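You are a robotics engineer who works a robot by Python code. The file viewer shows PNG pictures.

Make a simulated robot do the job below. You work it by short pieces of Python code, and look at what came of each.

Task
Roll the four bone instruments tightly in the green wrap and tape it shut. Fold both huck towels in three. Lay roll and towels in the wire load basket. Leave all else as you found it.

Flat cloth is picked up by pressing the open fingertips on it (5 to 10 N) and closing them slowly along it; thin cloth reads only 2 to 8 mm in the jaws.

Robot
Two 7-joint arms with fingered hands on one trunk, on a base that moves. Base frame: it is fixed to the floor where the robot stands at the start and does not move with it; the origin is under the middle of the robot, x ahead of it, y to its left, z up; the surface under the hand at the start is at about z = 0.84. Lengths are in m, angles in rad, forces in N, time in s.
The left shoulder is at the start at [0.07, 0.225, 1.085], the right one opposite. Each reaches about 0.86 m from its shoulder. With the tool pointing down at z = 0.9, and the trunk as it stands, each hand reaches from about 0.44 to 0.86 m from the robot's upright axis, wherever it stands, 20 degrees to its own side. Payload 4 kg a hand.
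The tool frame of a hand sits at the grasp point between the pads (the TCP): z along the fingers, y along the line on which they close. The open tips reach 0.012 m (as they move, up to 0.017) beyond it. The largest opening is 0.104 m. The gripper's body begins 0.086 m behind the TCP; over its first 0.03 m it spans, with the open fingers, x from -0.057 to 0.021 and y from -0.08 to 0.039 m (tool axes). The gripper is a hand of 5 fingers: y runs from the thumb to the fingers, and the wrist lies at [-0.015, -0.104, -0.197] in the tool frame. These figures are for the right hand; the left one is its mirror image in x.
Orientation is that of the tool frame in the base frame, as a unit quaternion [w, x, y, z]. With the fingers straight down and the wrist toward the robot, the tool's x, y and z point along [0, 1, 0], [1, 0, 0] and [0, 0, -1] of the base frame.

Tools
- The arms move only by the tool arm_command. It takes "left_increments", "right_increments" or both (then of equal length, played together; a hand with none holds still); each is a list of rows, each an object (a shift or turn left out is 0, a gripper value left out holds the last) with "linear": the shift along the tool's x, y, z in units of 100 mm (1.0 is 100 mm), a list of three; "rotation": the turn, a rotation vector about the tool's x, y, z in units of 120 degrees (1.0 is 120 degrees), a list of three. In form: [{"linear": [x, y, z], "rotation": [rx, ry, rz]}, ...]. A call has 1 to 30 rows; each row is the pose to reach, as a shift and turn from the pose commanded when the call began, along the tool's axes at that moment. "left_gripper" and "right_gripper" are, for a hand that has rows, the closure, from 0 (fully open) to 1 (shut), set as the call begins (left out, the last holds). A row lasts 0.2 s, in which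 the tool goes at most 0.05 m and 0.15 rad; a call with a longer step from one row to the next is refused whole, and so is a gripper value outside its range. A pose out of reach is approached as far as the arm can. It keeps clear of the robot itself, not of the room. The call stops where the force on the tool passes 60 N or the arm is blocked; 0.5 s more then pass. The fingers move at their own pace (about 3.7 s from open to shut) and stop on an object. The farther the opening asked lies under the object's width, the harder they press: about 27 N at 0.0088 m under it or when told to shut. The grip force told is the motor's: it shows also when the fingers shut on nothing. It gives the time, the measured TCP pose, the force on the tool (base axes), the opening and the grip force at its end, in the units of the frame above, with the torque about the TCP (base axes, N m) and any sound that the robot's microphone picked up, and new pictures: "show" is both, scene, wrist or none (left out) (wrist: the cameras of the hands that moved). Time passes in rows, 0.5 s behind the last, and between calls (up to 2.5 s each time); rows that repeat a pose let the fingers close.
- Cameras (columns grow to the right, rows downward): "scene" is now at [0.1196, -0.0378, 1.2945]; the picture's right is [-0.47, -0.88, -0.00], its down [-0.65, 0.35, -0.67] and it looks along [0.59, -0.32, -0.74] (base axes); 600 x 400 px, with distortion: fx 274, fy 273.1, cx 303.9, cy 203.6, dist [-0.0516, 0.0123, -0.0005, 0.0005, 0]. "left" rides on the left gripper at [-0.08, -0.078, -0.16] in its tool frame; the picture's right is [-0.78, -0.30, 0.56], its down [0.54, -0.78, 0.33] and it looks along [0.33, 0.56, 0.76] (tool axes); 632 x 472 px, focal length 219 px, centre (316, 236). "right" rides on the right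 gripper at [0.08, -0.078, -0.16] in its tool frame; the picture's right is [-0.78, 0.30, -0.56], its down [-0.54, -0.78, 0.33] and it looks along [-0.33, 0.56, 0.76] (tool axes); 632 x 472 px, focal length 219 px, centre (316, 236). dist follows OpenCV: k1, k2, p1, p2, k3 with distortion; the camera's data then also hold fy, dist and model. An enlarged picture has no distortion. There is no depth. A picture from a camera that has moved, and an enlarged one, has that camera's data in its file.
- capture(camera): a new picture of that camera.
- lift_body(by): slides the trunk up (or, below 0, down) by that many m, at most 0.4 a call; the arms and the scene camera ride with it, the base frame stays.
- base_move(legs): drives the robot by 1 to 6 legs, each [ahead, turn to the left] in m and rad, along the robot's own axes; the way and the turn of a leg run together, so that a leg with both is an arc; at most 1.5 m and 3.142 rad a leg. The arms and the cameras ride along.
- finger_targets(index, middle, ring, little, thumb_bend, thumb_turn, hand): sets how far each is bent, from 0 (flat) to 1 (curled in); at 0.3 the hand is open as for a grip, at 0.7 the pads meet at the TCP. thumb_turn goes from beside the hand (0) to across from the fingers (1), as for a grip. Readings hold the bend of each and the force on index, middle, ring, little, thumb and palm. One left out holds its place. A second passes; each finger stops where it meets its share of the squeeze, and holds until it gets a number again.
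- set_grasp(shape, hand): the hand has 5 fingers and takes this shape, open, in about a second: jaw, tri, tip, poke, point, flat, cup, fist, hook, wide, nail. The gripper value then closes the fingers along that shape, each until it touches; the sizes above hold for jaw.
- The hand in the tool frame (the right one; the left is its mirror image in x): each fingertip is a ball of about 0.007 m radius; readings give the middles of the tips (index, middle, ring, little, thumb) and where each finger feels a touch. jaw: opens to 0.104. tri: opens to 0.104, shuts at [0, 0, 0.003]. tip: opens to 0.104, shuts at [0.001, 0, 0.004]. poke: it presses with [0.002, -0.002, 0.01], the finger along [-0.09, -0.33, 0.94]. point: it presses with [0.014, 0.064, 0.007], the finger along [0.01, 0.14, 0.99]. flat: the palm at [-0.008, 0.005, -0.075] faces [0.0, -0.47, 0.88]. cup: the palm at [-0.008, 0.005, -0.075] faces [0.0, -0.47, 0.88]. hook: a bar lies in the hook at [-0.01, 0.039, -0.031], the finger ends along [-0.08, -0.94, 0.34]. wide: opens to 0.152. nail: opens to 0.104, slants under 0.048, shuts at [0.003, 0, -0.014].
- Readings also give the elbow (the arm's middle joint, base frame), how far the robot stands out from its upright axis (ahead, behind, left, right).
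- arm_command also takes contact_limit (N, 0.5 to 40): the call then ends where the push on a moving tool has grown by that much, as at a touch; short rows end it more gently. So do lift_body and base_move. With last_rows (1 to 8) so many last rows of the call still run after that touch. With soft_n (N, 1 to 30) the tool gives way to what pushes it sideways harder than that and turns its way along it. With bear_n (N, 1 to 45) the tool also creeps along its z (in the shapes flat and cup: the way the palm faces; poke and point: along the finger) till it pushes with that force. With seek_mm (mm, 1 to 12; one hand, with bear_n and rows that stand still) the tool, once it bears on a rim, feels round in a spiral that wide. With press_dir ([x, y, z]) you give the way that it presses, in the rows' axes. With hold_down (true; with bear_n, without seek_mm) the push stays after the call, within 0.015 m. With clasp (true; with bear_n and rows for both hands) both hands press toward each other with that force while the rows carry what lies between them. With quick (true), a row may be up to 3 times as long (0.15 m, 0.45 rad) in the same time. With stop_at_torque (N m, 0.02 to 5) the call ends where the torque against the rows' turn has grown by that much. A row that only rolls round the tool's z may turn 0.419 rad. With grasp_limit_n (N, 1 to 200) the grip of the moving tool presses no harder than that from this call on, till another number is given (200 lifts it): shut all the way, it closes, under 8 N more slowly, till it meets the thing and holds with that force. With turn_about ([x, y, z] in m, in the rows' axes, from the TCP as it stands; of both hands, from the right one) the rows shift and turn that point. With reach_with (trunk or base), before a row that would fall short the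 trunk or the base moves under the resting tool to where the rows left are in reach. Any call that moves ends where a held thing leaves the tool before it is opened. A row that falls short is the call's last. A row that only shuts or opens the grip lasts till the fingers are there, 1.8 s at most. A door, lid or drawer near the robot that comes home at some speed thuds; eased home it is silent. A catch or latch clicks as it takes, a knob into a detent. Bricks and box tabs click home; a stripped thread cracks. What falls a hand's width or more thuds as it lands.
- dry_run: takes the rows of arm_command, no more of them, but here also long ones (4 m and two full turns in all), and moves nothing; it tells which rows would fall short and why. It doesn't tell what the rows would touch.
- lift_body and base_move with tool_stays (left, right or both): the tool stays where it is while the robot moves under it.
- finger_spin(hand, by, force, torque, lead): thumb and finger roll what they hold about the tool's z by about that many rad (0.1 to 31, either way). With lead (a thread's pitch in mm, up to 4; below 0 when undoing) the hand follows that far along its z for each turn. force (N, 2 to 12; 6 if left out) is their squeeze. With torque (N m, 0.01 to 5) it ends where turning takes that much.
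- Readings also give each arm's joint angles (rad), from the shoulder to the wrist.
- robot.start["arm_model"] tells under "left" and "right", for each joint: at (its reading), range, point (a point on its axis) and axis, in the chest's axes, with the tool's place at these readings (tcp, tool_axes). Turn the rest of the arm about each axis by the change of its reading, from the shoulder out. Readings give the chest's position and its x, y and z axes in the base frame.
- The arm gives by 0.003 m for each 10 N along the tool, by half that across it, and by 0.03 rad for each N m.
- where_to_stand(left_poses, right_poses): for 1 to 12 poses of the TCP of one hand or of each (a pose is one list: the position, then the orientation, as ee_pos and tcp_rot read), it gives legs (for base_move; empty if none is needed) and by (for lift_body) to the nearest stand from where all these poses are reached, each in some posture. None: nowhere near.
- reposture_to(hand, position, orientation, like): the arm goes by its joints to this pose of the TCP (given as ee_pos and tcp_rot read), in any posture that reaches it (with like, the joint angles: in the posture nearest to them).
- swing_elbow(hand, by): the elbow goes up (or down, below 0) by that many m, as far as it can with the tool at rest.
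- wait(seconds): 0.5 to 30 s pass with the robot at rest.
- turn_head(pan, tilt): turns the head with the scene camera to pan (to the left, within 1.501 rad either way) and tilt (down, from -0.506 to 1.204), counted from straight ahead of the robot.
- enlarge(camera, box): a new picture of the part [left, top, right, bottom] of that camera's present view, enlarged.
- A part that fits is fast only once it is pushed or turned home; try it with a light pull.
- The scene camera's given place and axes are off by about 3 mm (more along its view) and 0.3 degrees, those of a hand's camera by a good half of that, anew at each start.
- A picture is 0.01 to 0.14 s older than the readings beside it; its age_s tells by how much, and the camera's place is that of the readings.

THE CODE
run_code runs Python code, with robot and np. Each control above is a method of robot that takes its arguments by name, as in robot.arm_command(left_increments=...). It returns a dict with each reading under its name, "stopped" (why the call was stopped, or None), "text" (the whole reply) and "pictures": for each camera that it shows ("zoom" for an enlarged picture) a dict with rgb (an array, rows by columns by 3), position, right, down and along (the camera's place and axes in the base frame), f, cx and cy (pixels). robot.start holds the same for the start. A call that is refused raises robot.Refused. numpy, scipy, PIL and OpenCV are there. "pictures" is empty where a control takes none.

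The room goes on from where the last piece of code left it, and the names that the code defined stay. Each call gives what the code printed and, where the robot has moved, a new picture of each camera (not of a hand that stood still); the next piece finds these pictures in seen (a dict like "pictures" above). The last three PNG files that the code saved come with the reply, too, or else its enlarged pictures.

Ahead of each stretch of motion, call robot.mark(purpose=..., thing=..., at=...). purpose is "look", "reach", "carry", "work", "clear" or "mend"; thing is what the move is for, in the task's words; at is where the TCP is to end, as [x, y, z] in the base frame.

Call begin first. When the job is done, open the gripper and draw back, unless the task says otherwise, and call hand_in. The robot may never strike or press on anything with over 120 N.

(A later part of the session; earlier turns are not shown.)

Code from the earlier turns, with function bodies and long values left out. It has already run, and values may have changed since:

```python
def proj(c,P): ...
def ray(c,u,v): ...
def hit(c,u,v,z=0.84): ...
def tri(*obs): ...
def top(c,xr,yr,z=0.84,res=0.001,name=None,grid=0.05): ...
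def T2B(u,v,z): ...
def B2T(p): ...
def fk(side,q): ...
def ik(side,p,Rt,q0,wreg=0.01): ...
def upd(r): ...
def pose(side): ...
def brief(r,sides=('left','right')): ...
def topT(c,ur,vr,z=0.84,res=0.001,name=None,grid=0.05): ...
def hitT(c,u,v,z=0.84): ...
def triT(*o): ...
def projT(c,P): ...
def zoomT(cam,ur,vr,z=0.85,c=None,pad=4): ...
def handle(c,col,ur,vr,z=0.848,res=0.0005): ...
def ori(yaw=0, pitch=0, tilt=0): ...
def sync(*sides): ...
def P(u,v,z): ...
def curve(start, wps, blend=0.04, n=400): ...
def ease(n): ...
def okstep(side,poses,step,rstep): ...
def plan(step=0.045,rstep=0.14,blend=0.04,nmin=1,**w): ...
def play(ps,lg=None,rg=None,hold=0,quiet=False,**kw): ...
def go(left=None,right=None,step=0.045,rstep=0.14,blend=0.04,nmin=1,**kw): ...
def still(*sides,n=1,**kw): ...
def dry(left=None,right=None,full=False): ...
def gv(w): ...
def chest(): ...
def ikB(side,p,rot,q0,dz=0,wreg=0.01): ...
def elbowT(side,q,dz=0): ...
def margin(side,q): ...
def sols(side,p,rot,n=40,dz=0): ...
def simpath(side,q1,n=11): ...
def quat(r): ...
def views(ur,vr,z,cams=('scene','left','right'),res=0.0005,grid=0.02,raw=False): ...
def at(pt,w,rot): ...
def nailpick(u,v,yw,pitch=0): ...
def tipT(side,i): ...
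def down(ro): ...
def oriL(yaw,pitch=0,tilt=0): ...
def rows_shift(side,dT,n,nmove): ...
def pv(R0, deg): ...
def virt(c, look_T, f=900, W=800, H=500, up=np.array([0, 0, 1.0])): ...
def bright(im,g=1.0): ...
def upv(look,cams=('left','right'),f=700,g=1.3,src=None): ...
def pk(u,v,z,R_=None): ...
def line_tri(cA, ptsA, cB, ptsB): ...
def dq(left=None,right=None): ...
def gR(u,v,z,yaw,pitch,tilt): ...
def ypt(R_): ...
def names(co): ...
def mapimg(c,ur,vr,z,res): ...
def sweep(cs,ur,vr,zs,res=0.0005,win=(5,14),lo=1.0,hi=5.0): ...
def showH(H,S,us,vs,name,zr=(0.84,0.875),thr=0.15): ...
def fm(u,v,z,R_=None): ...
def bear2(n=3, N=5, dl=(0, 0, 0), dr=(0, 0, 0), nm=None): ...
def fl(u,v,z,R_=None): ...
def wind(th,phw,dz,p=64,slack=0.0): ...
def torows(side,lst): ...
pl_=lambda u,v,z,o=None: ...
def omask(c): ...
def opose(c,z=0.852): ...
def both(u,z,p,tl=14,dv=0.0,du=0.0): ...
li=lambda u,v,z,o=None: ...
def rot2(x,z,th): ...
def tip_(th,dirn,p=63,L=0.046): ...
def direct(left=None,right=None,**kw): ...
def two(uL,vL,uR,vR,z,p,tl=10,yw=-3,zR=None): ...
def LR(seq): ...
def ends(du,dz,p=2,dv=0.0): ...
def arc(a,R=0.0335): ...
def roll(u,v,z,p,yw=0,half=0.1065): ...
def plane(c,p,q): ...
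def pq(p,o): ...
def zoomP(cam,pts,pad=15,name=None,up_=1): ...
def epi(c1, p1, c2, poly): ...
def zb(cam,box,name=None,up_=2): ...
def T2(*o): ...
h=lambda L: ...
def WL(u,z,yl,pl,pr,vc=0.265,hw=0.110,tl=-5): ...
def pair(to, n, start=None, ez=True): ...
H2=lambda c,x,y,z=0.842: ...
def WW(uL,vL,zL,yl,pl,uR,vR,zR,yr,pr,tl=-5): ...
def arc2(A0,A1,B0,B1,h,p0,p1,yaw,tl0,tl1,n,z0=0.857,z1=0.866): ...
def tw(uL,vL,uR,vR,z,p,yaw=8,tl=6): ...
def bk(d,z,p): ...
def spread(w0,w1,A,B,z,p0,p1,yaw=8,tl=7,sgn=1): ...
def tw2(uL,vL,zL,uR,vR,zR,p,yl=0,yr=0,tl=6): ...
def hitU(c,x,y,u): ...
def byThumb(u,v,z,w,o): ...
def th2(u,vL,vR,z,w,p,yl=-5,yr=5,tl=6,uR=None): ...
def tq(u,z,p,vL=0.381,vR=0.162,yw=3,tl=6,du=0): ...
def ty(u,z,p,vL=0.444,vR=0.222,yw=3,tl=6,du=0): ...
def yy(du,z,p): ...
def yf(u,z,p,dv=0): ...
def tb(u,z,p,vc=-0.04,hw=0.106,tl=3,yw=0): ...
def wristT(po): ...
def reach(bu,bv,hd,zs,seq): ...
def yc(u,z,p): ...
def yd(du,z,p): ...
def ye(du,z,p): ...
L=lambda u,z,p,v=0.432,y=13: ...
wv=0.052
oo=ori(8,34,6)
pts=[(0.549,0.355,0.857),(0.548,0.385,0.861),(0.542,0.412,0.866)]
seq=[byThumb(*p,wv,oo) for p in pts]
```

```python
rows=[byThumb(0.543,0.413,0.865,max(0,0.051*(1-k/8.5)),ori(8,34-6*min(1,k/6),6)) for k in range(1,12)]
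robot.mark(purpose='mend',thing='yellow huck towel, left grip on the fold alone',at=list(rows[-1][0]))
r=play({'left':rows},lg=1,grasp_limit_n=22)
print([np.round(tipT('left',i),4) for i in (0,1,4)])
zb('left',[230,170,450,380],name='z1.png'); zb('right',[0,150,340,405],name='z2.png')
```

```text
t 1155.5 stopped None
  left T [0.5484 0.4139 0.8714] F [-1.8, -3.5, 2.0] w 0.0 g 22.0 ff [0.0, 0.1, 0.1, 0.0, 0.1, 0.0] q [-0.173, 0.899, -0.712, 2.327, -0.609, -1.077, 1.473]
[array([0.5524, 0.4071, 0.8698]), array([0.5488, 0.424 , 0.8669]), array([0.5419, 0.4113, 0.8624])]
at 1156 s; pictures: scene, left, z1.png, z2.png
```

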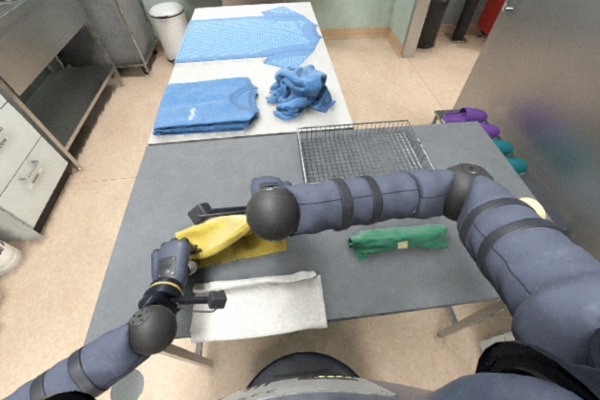

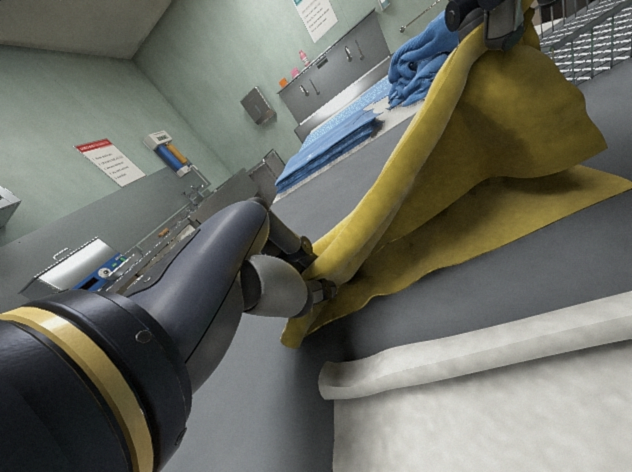

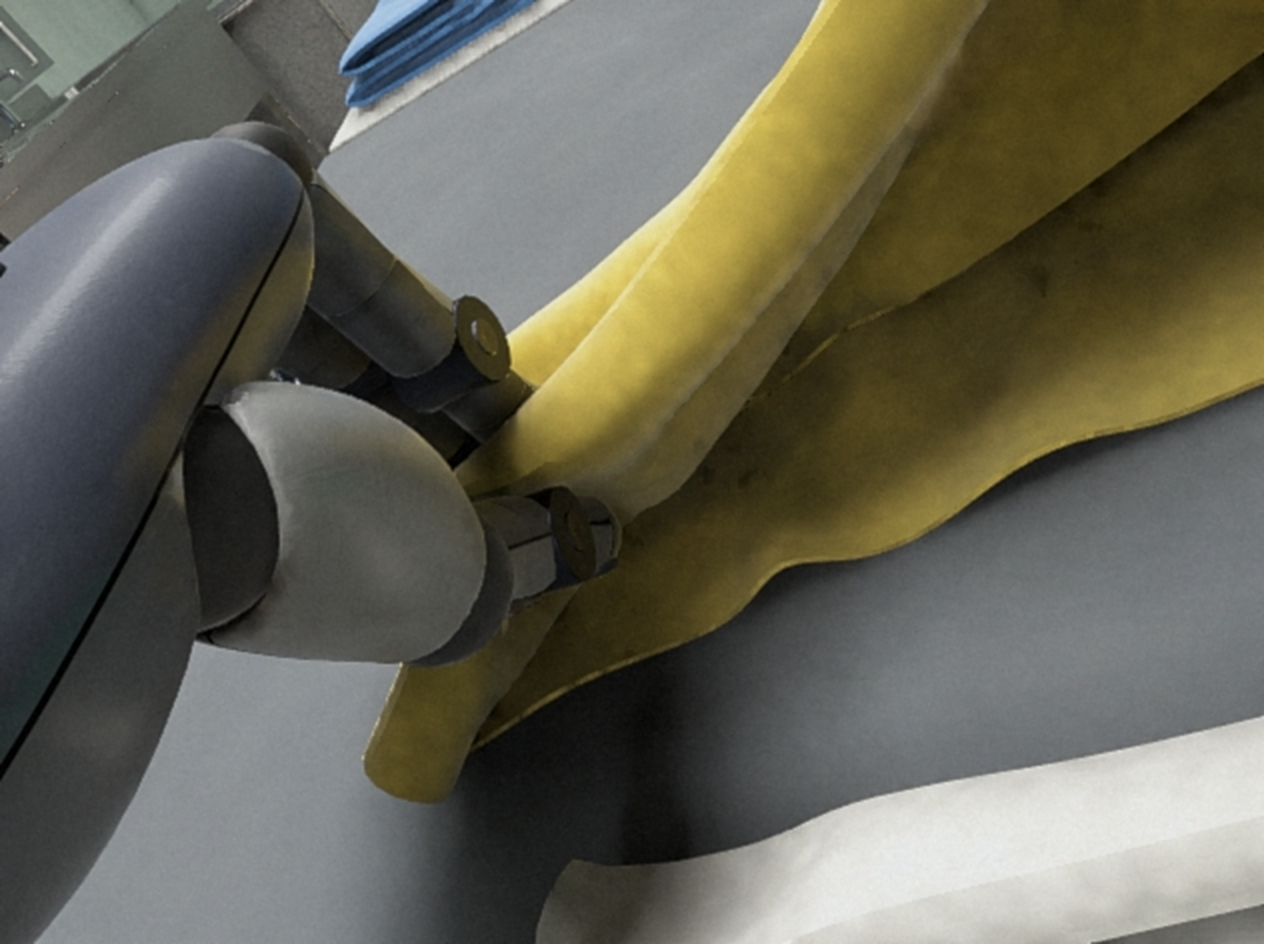

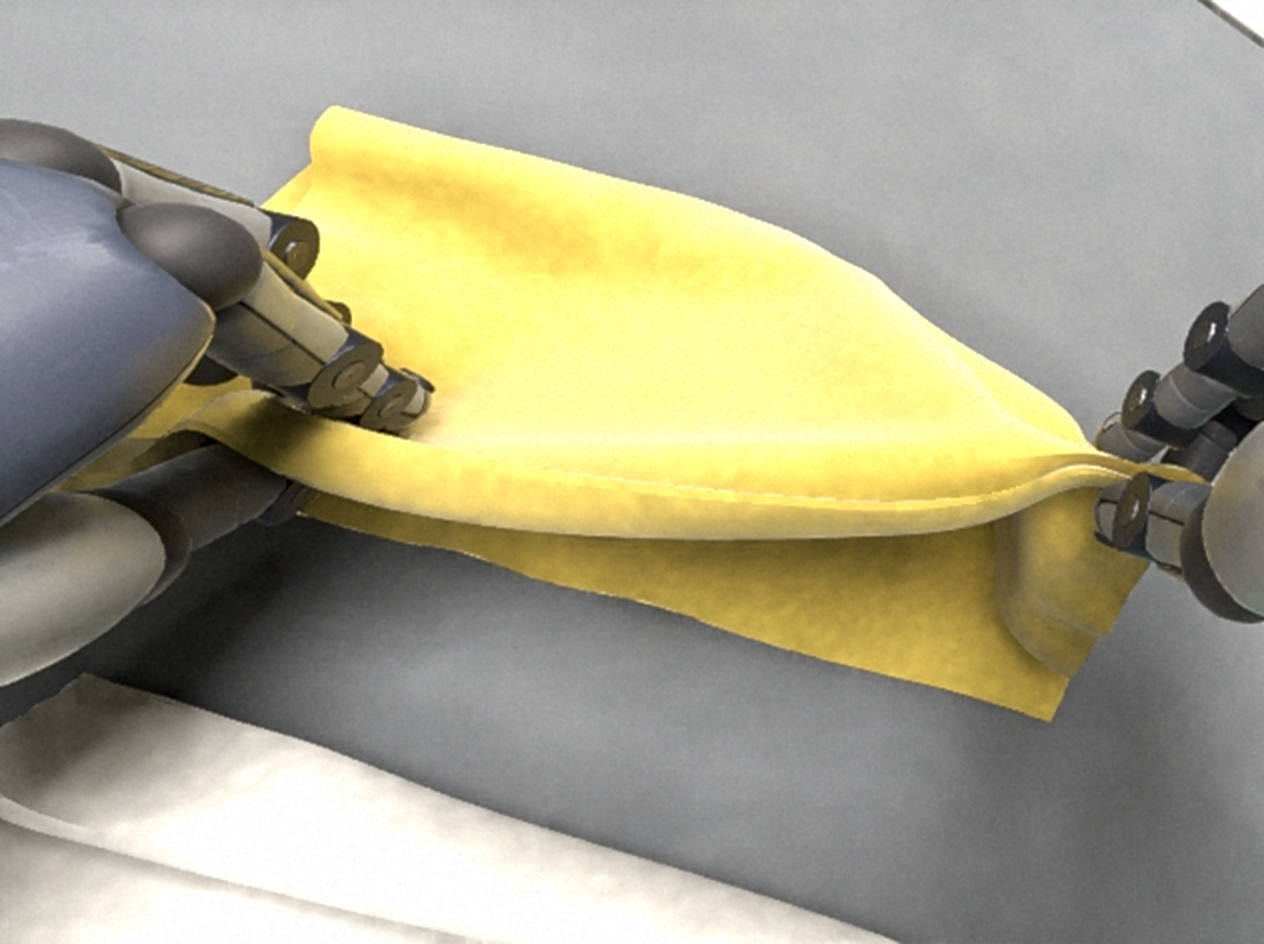

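```python
def tz(u,vc,z,p,hw=0.098,tl=7,dz=0.0,du=0.0,yw=0): return (P(u+du,vc+hw,z+dz),ori(-yw,p,tl)),(P(u-du,vc-hw,z-dz),ori(yw,p,-tl))
s1=pair(tz(0.60,0.325,1.0,12),6,ez=False)
s2=pair(tz(0.66,0.27,1.165,28),8,start=s1[-1],ez=False)
seq=s1+s2
print(dq(**LR(seq)))
s3=pair(tz(0.80,-0.045,1.15,42),12,start=s2[-1],ez=False)
print(dq(**LR(seq+s3)))
print(reach(0.133,0.202,0,1.235,[s1[-1],s2[-1],s3[-1],tz(0.80,-0.045,1.07,38),tz(0.92,-0.045,0.97,38)]))
```

```text
every row is in reach
every row is in reach
[(np.float64(0.264), np.float64(0.347)), (np.float64(0.281), np.float64(0.327)), (np.float64(0.523), np.float64(0.415)), (np.float64(0.533), np.float64(0.427)), (np.float64(0.647), np.float64(0.562))]
at 1156 s; pictures: scene
```

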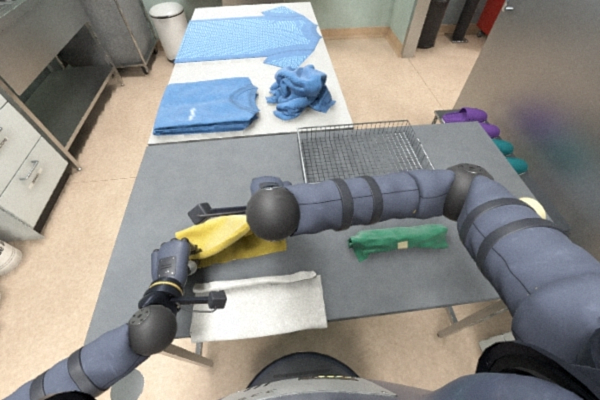

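```python
s1=pair(tz(0.625,0.322,1.0,12),6,ez=False)
s2=pair(tz(0.69,0.285,1.155,24),7,start=s1[-1],ez=False)
seq=s1+s2
print(dq(**LR(seq)), reach(0.133,0.202,0,1.235,[s1[-1],s2[-1]]))
robot.mark(purpose='carry',thing='yellow huck towel',at=list(s2[-1][0][0]))
r=go(**LR([s1[0],s1[2],s1[-1],s2[3],s2[-1]]),nmin=16,blend=0.03)
zb('scene',[130,60,400,260],name='z0.png')
```

```text
every row is in reach [(np.float64(0.288), np.float64(0.364)), (np.float64(0.318), np.float64(0.368))]
t 1159.3 stopped None
  left T [0.6895 0.3832 1.1557] F [-1.3, -1.8, 0.2] w 0.0 g 21.4 ff [0.0, 0.0, 0.1, 0.0, 0.0, 0.1] q [0.925, 0.771, -0.588, 2.246, 0.571, -1.559, 0.925]
  right T [0.6901 0.1863 1.155 ] F [-2.0, 2.1, -4.2] w 0.0 g 21.9 ff [0.1, 0.1, 0.0, 0.0, 0.1, 0.1] q [1.433, 0.449, -1.25, 2.07, 0.52, -1.628, 1.407]
at 1160 s; pictures: scene, right, left, z0.png
```

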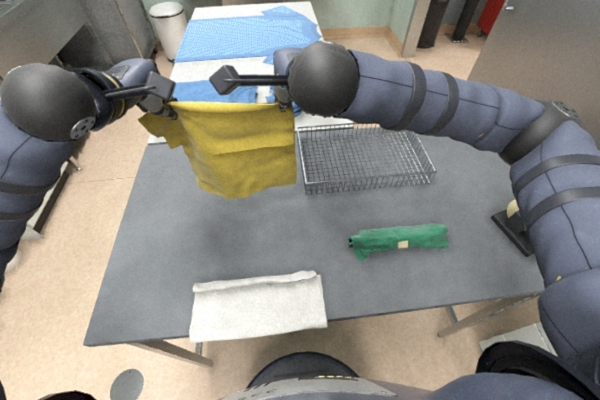

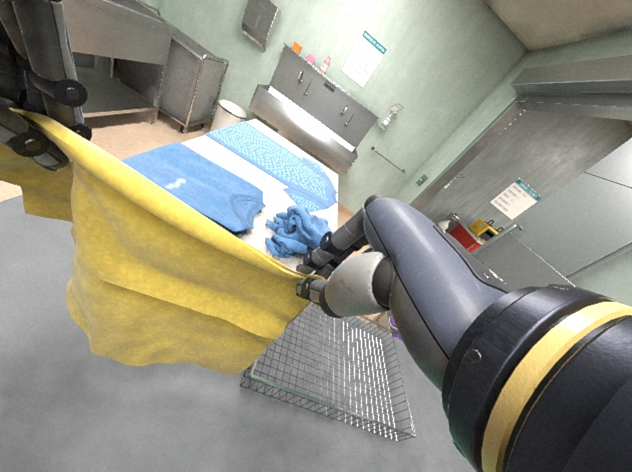

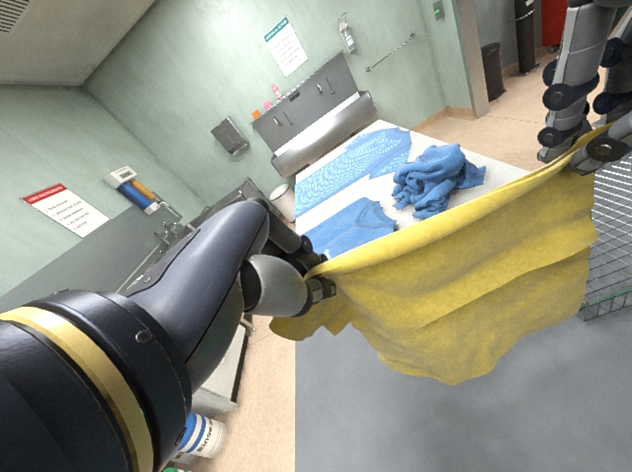

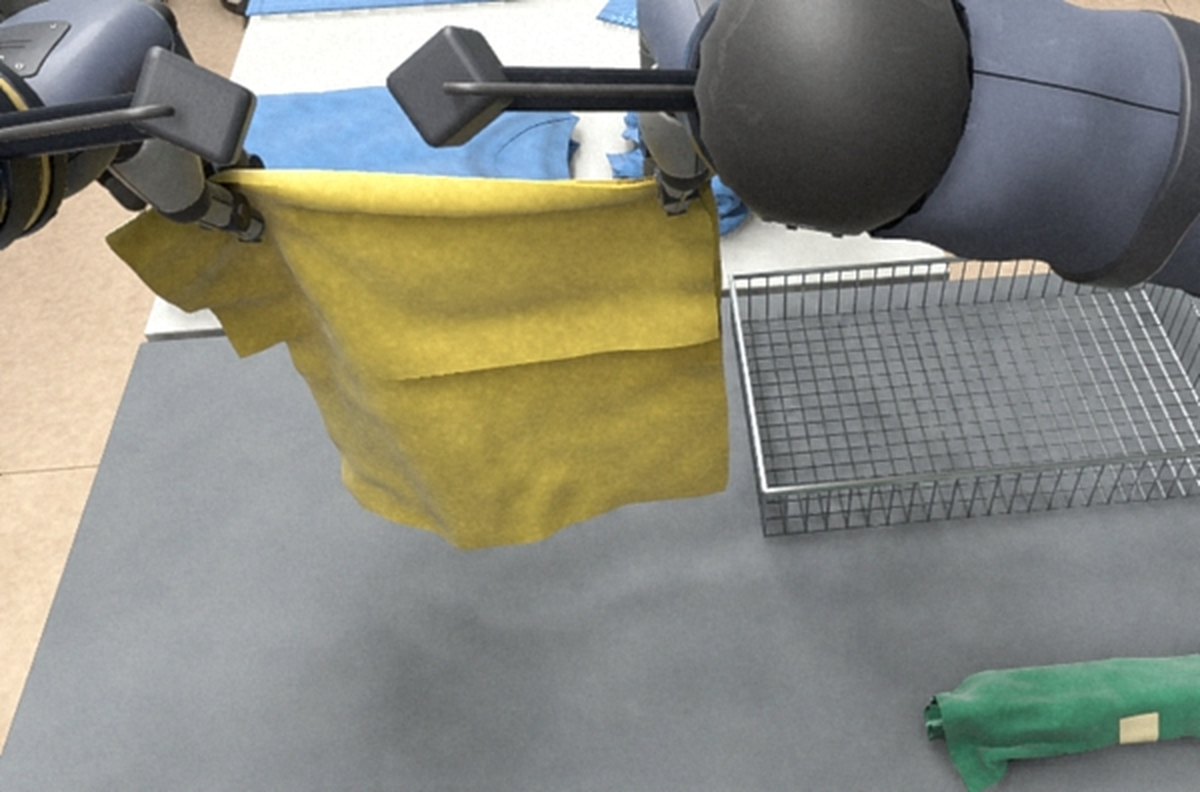

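```python
zb('left',[260,120,620,390],name='z1.png'); zb('right',[0,100,380,385],name='z2.png'); zb('scene',[130,60,400,260],name='z0.png')
```

```text
at 1161 s; pictures: z1.png, z2.png, z0.png
```

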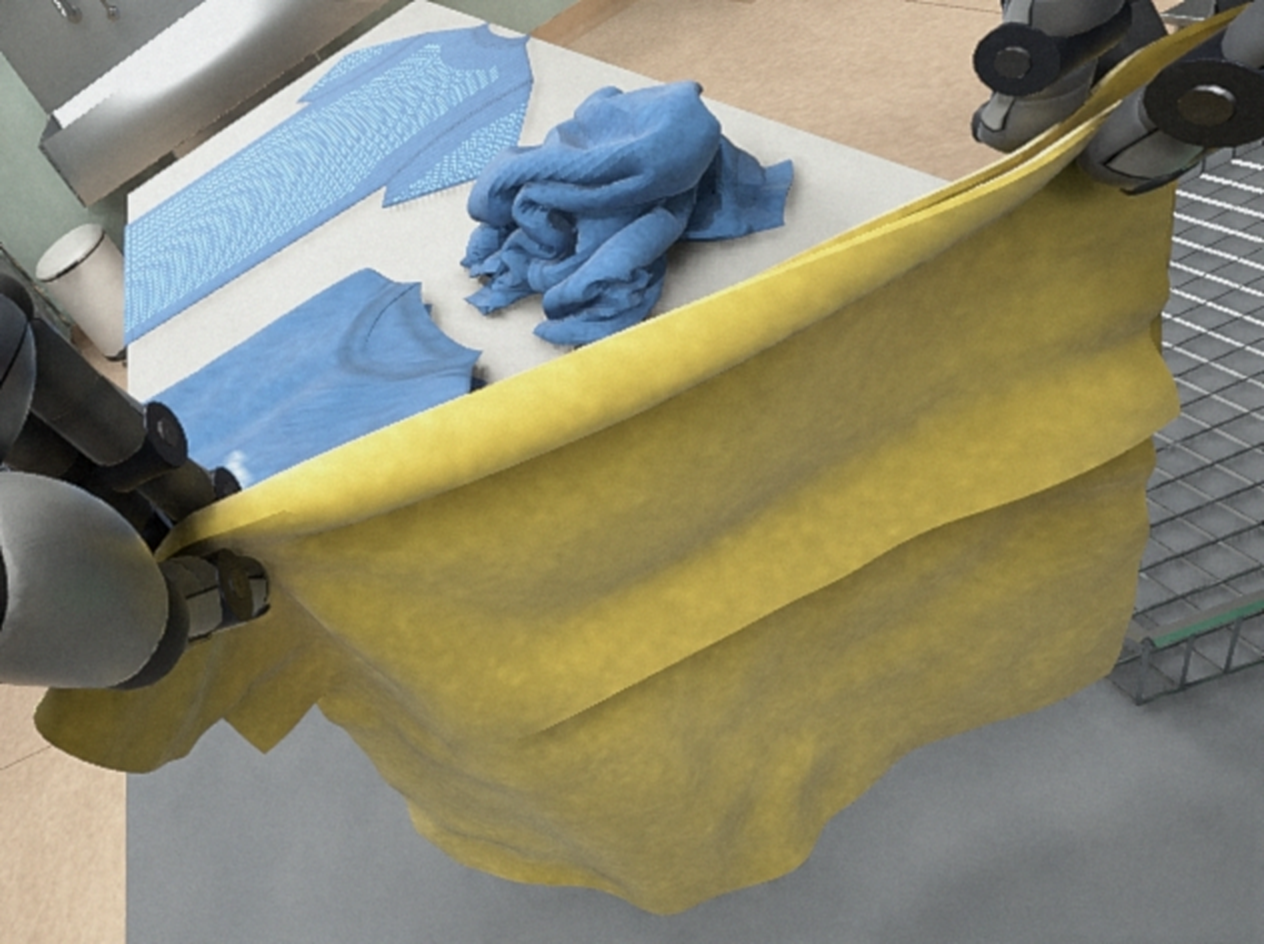

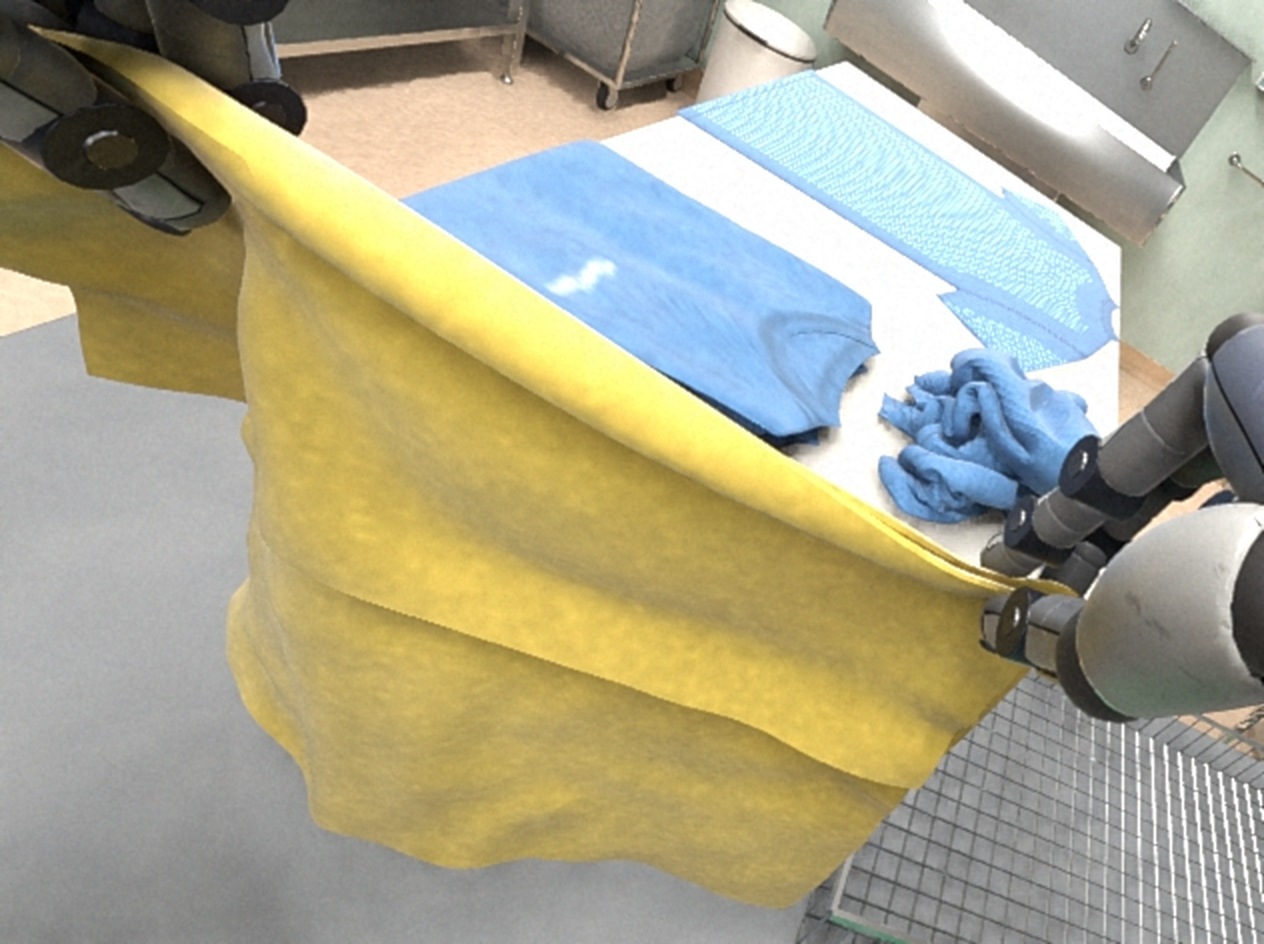

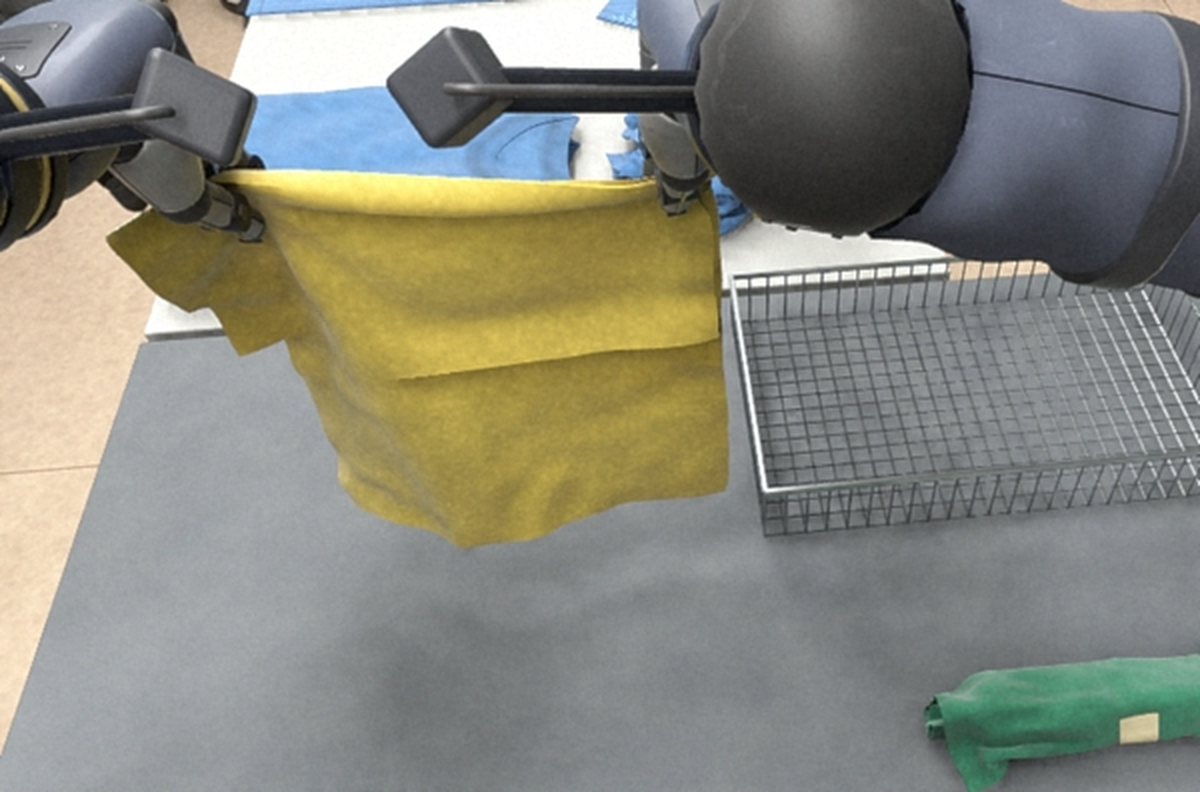

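```python
print('bottom right',T2(('scene',727,490),('left',1110,675),('right',790,906)))
print('bottom mid low',T2(('scene',467,547),('left',668,913),('right',318,826)))
print('C right corner',T2(('scene',717,338),('left',1180,415),('right',915,788)))
print('C left corner',T2(('scene',240,355),('left',266,752),('right',88,374)))
print('fold left corner',T2(('scene',107,238),('left',35,720)))
print('bottom left',T2(('scene',340,480),('left',420,830),('right',228,640)))
print('C edge merge',T2(('scene',398,380),('left',535,735),('right',300,575)))
```

```text
bottom right (array([0.7016, 0.1647, 0.9049]), array([0.0013, 0.0032, 0.0023]))
bottom mid low (array([0.6738, 0.3374, 0.9059]), array([0.0052, 0.0013, 0.0044]))
C right corner (array([0.6893, 0.1676, 1.0499]), array([0.0008, 0.0015, 0.0022]))
C left corner (array([0.6985, 0.4217, 1.0579]), array([0.0045, 0.0011, 0.0037]))
fold left corner (array([0.6555, 0.4264, 1.1626]), array([0.0026, 0.0026]))
bottom left (array([0.7187, 0.411 , 0.9264]), array([0.0019, 0.005 , 0.0054]))
C edge merge (array([0.6692, 0.3403, 1.0599]), array([0.0076, 0.0004, 0.0073]))
at 1161 s; pictures: none, as the robot has not moved
```

```python
def yb(u,z,p,vc=-0.045,yl=-5,tl=6,dz=0.0,du=0.0): return (P(u+du,vc+0.098,z+dz),ori(yl,p,tl)),(P(u-du,vc-0.098,z-dz),ori(0,p,-tl))
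tr=[yb(0.735,1.17,30,vc=0.15,yl=-2),yb(0.76,1.168,34,vc=-0.035),yb(0.762,1.14,35),yb(0.764,1.112,36)]
lay=[yb(0.80,1.090,37),yb(0.835,1.072,38),yb(0.88,1.028,41),yb(0.925,0.982,44)]
rev=[yb(0.905,0.95,42),yb(0.87,0.936,40),yb(0.84,0.912,36),yb(0.808,0.878,30)]
print(dq(**LR(tr+lay+rev))); print(reach(0.133,0.202,0,1.235,tr+lay+rev))
```

```text
every row is in reach
[(np.float64(0.38), np.float64(0.352)), (np.float64(0.49), np.float64(0.386)), (np.float64(0.496), np.float64(0.388)), (np.float64(0.496), np.float64(0.389)), (np.float64(0.524), np.float64(0.423)), (np.float64(0.552), np.float64(0.458)), (np.float64(0.593), np.float64(0.507)), (np.float64(0.64), np.float64(0.561)), (np.float64(0.634), np.float64(0.554)), (np.float64(0.612), np.float64(0.528)), (np.float64(0.598), np.float64(0.512)), (np.float64(0.589), np.float64(0.501))]
at 1161 s; pictures: scene
```

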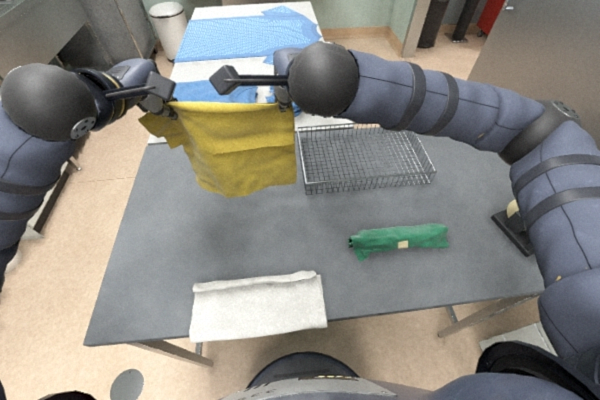

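```python
robot.mark(purpose='carry',thing='yellow huck towel into the wire load basket',at=list(tr[-1][0][0]))
r=go(**LR(tr),step=0.03,blend=0.02,nmin=18)
zb('scene',[230,50,480,235],name='z0.png'); zb('left',[260,120,620,390],name='z1.png'); zb('right',[0,100,380,385],name='z2.png')
```

```text
t 1165.4 stopped None
  left T [0.7626 0.0528 1.111 ] F [-1.5, 0.4, 1.4] w 0.0 g 22.2 ff [0.0, 0.0, 0.0, 0.0, 0.0, 0.1] q [1.203, -0.014, -1.253, 1.548, -0.017, -1.391, 1.288]
  right T [ 0.7638 -0.1432  1.1116] F [-0.3, 0.9, -0.6] w 0.0 g 22.0 ff [0.0, 0.0, 0.1, 0.0, 0.0, 0.1] q [1.131, 1.297, -1.155, 1.93, 0.489, -0.595, 1.127]
at 1166 s; pictures: scene, right, left, z0.png, z1.png, z2.png
```

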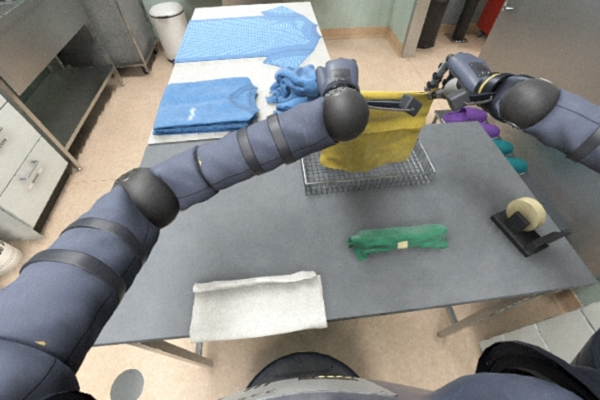

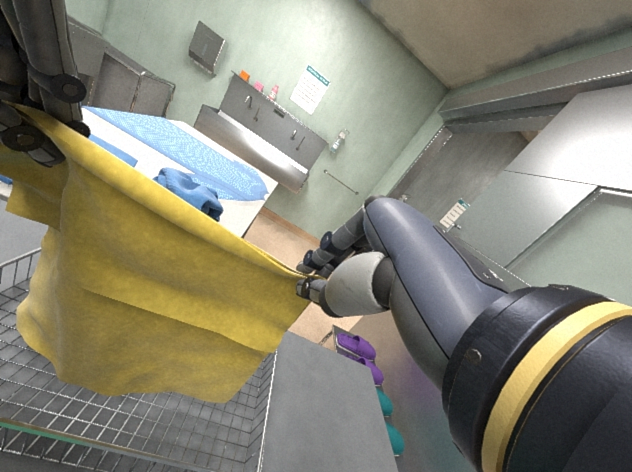

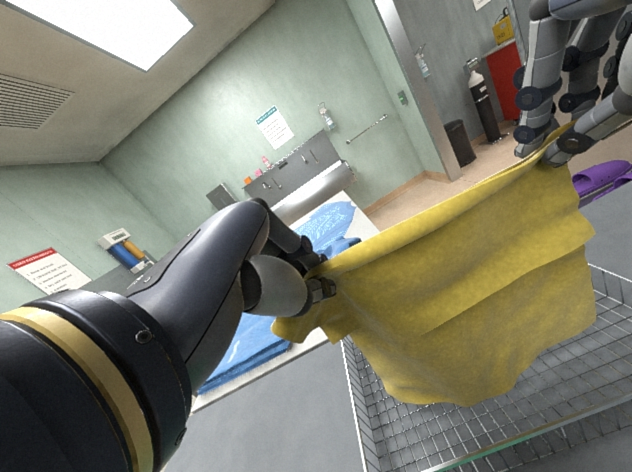

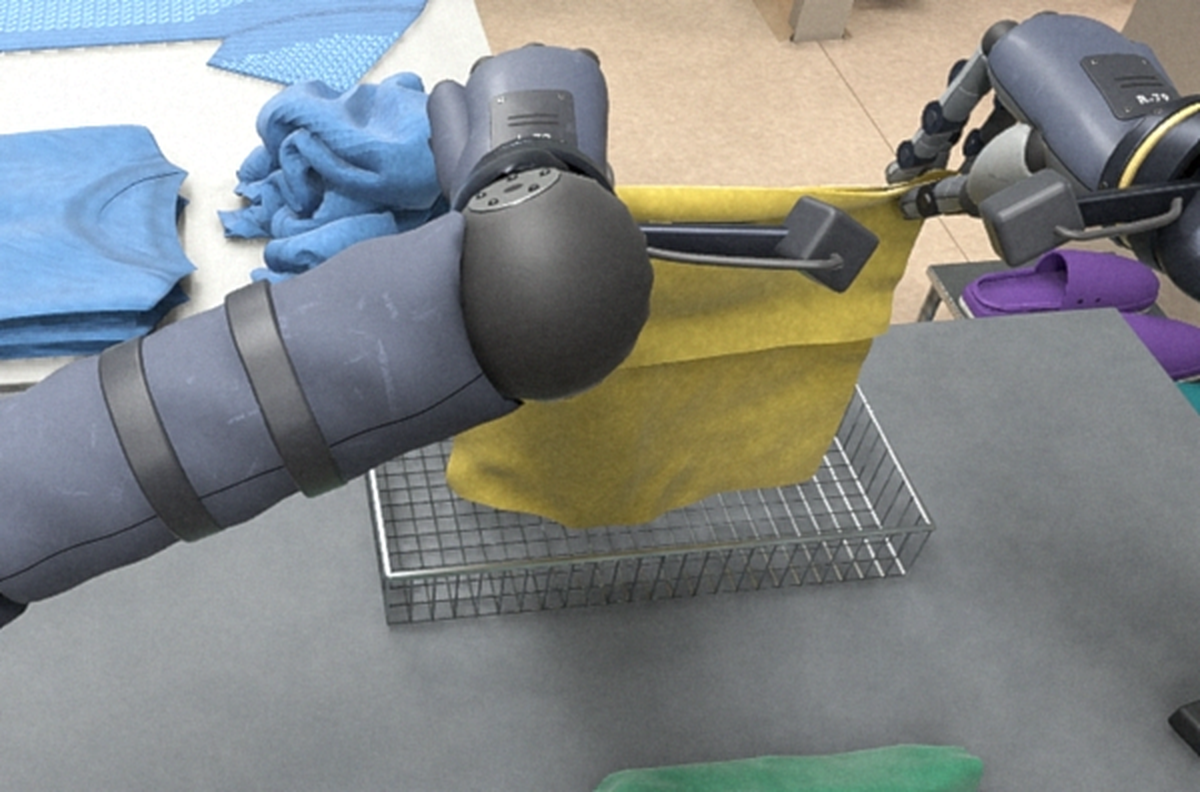

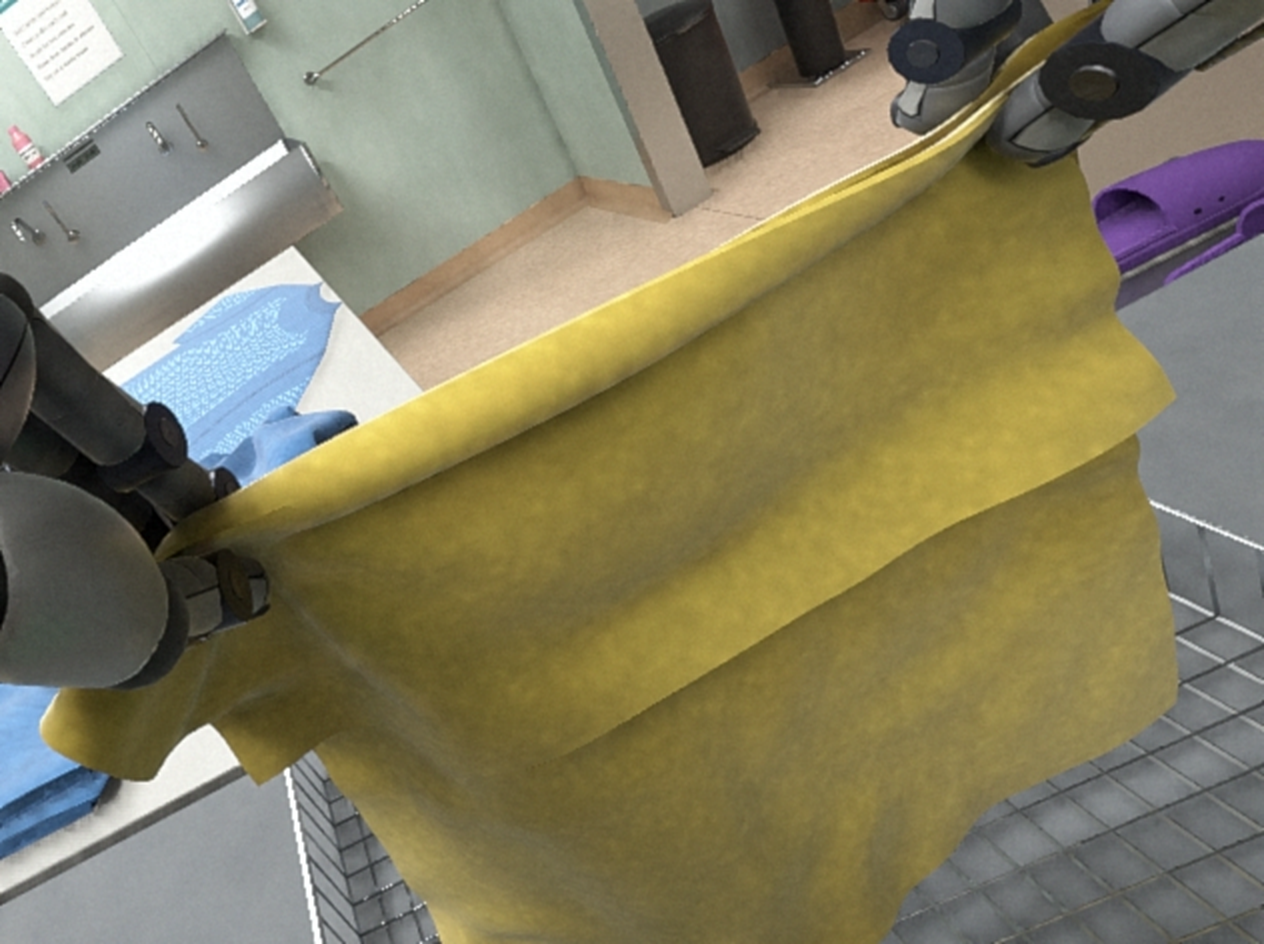

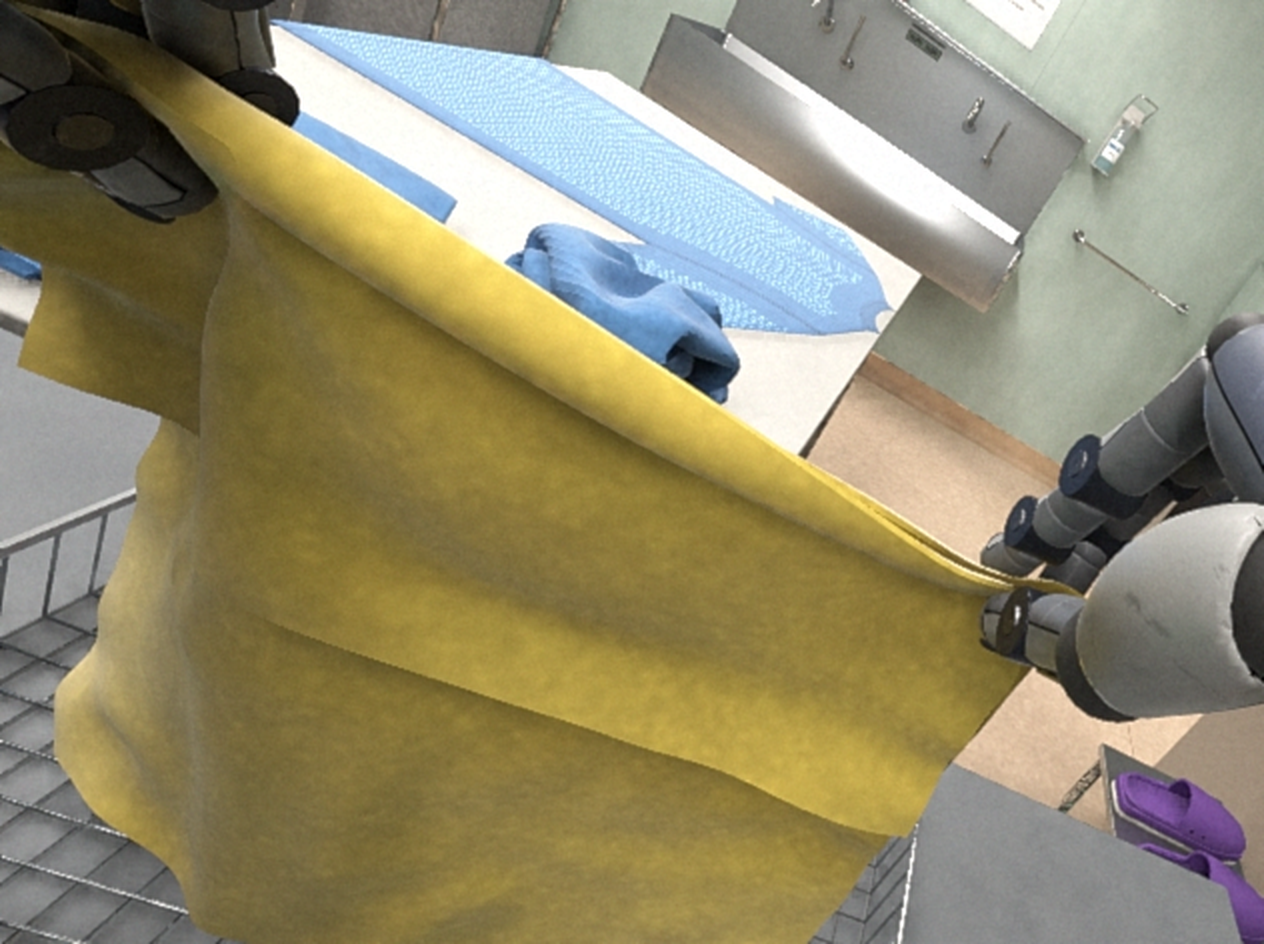

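```python
zb('scene',[310,130,430,200],name='z0.png'); zb('left',[370,290,610,430],name='z1.png'); zb('right',[0,270,270,430],name='z2.png')
```

```text
at 1166 s; pictures: z0.png, z1.png, z2.png
```

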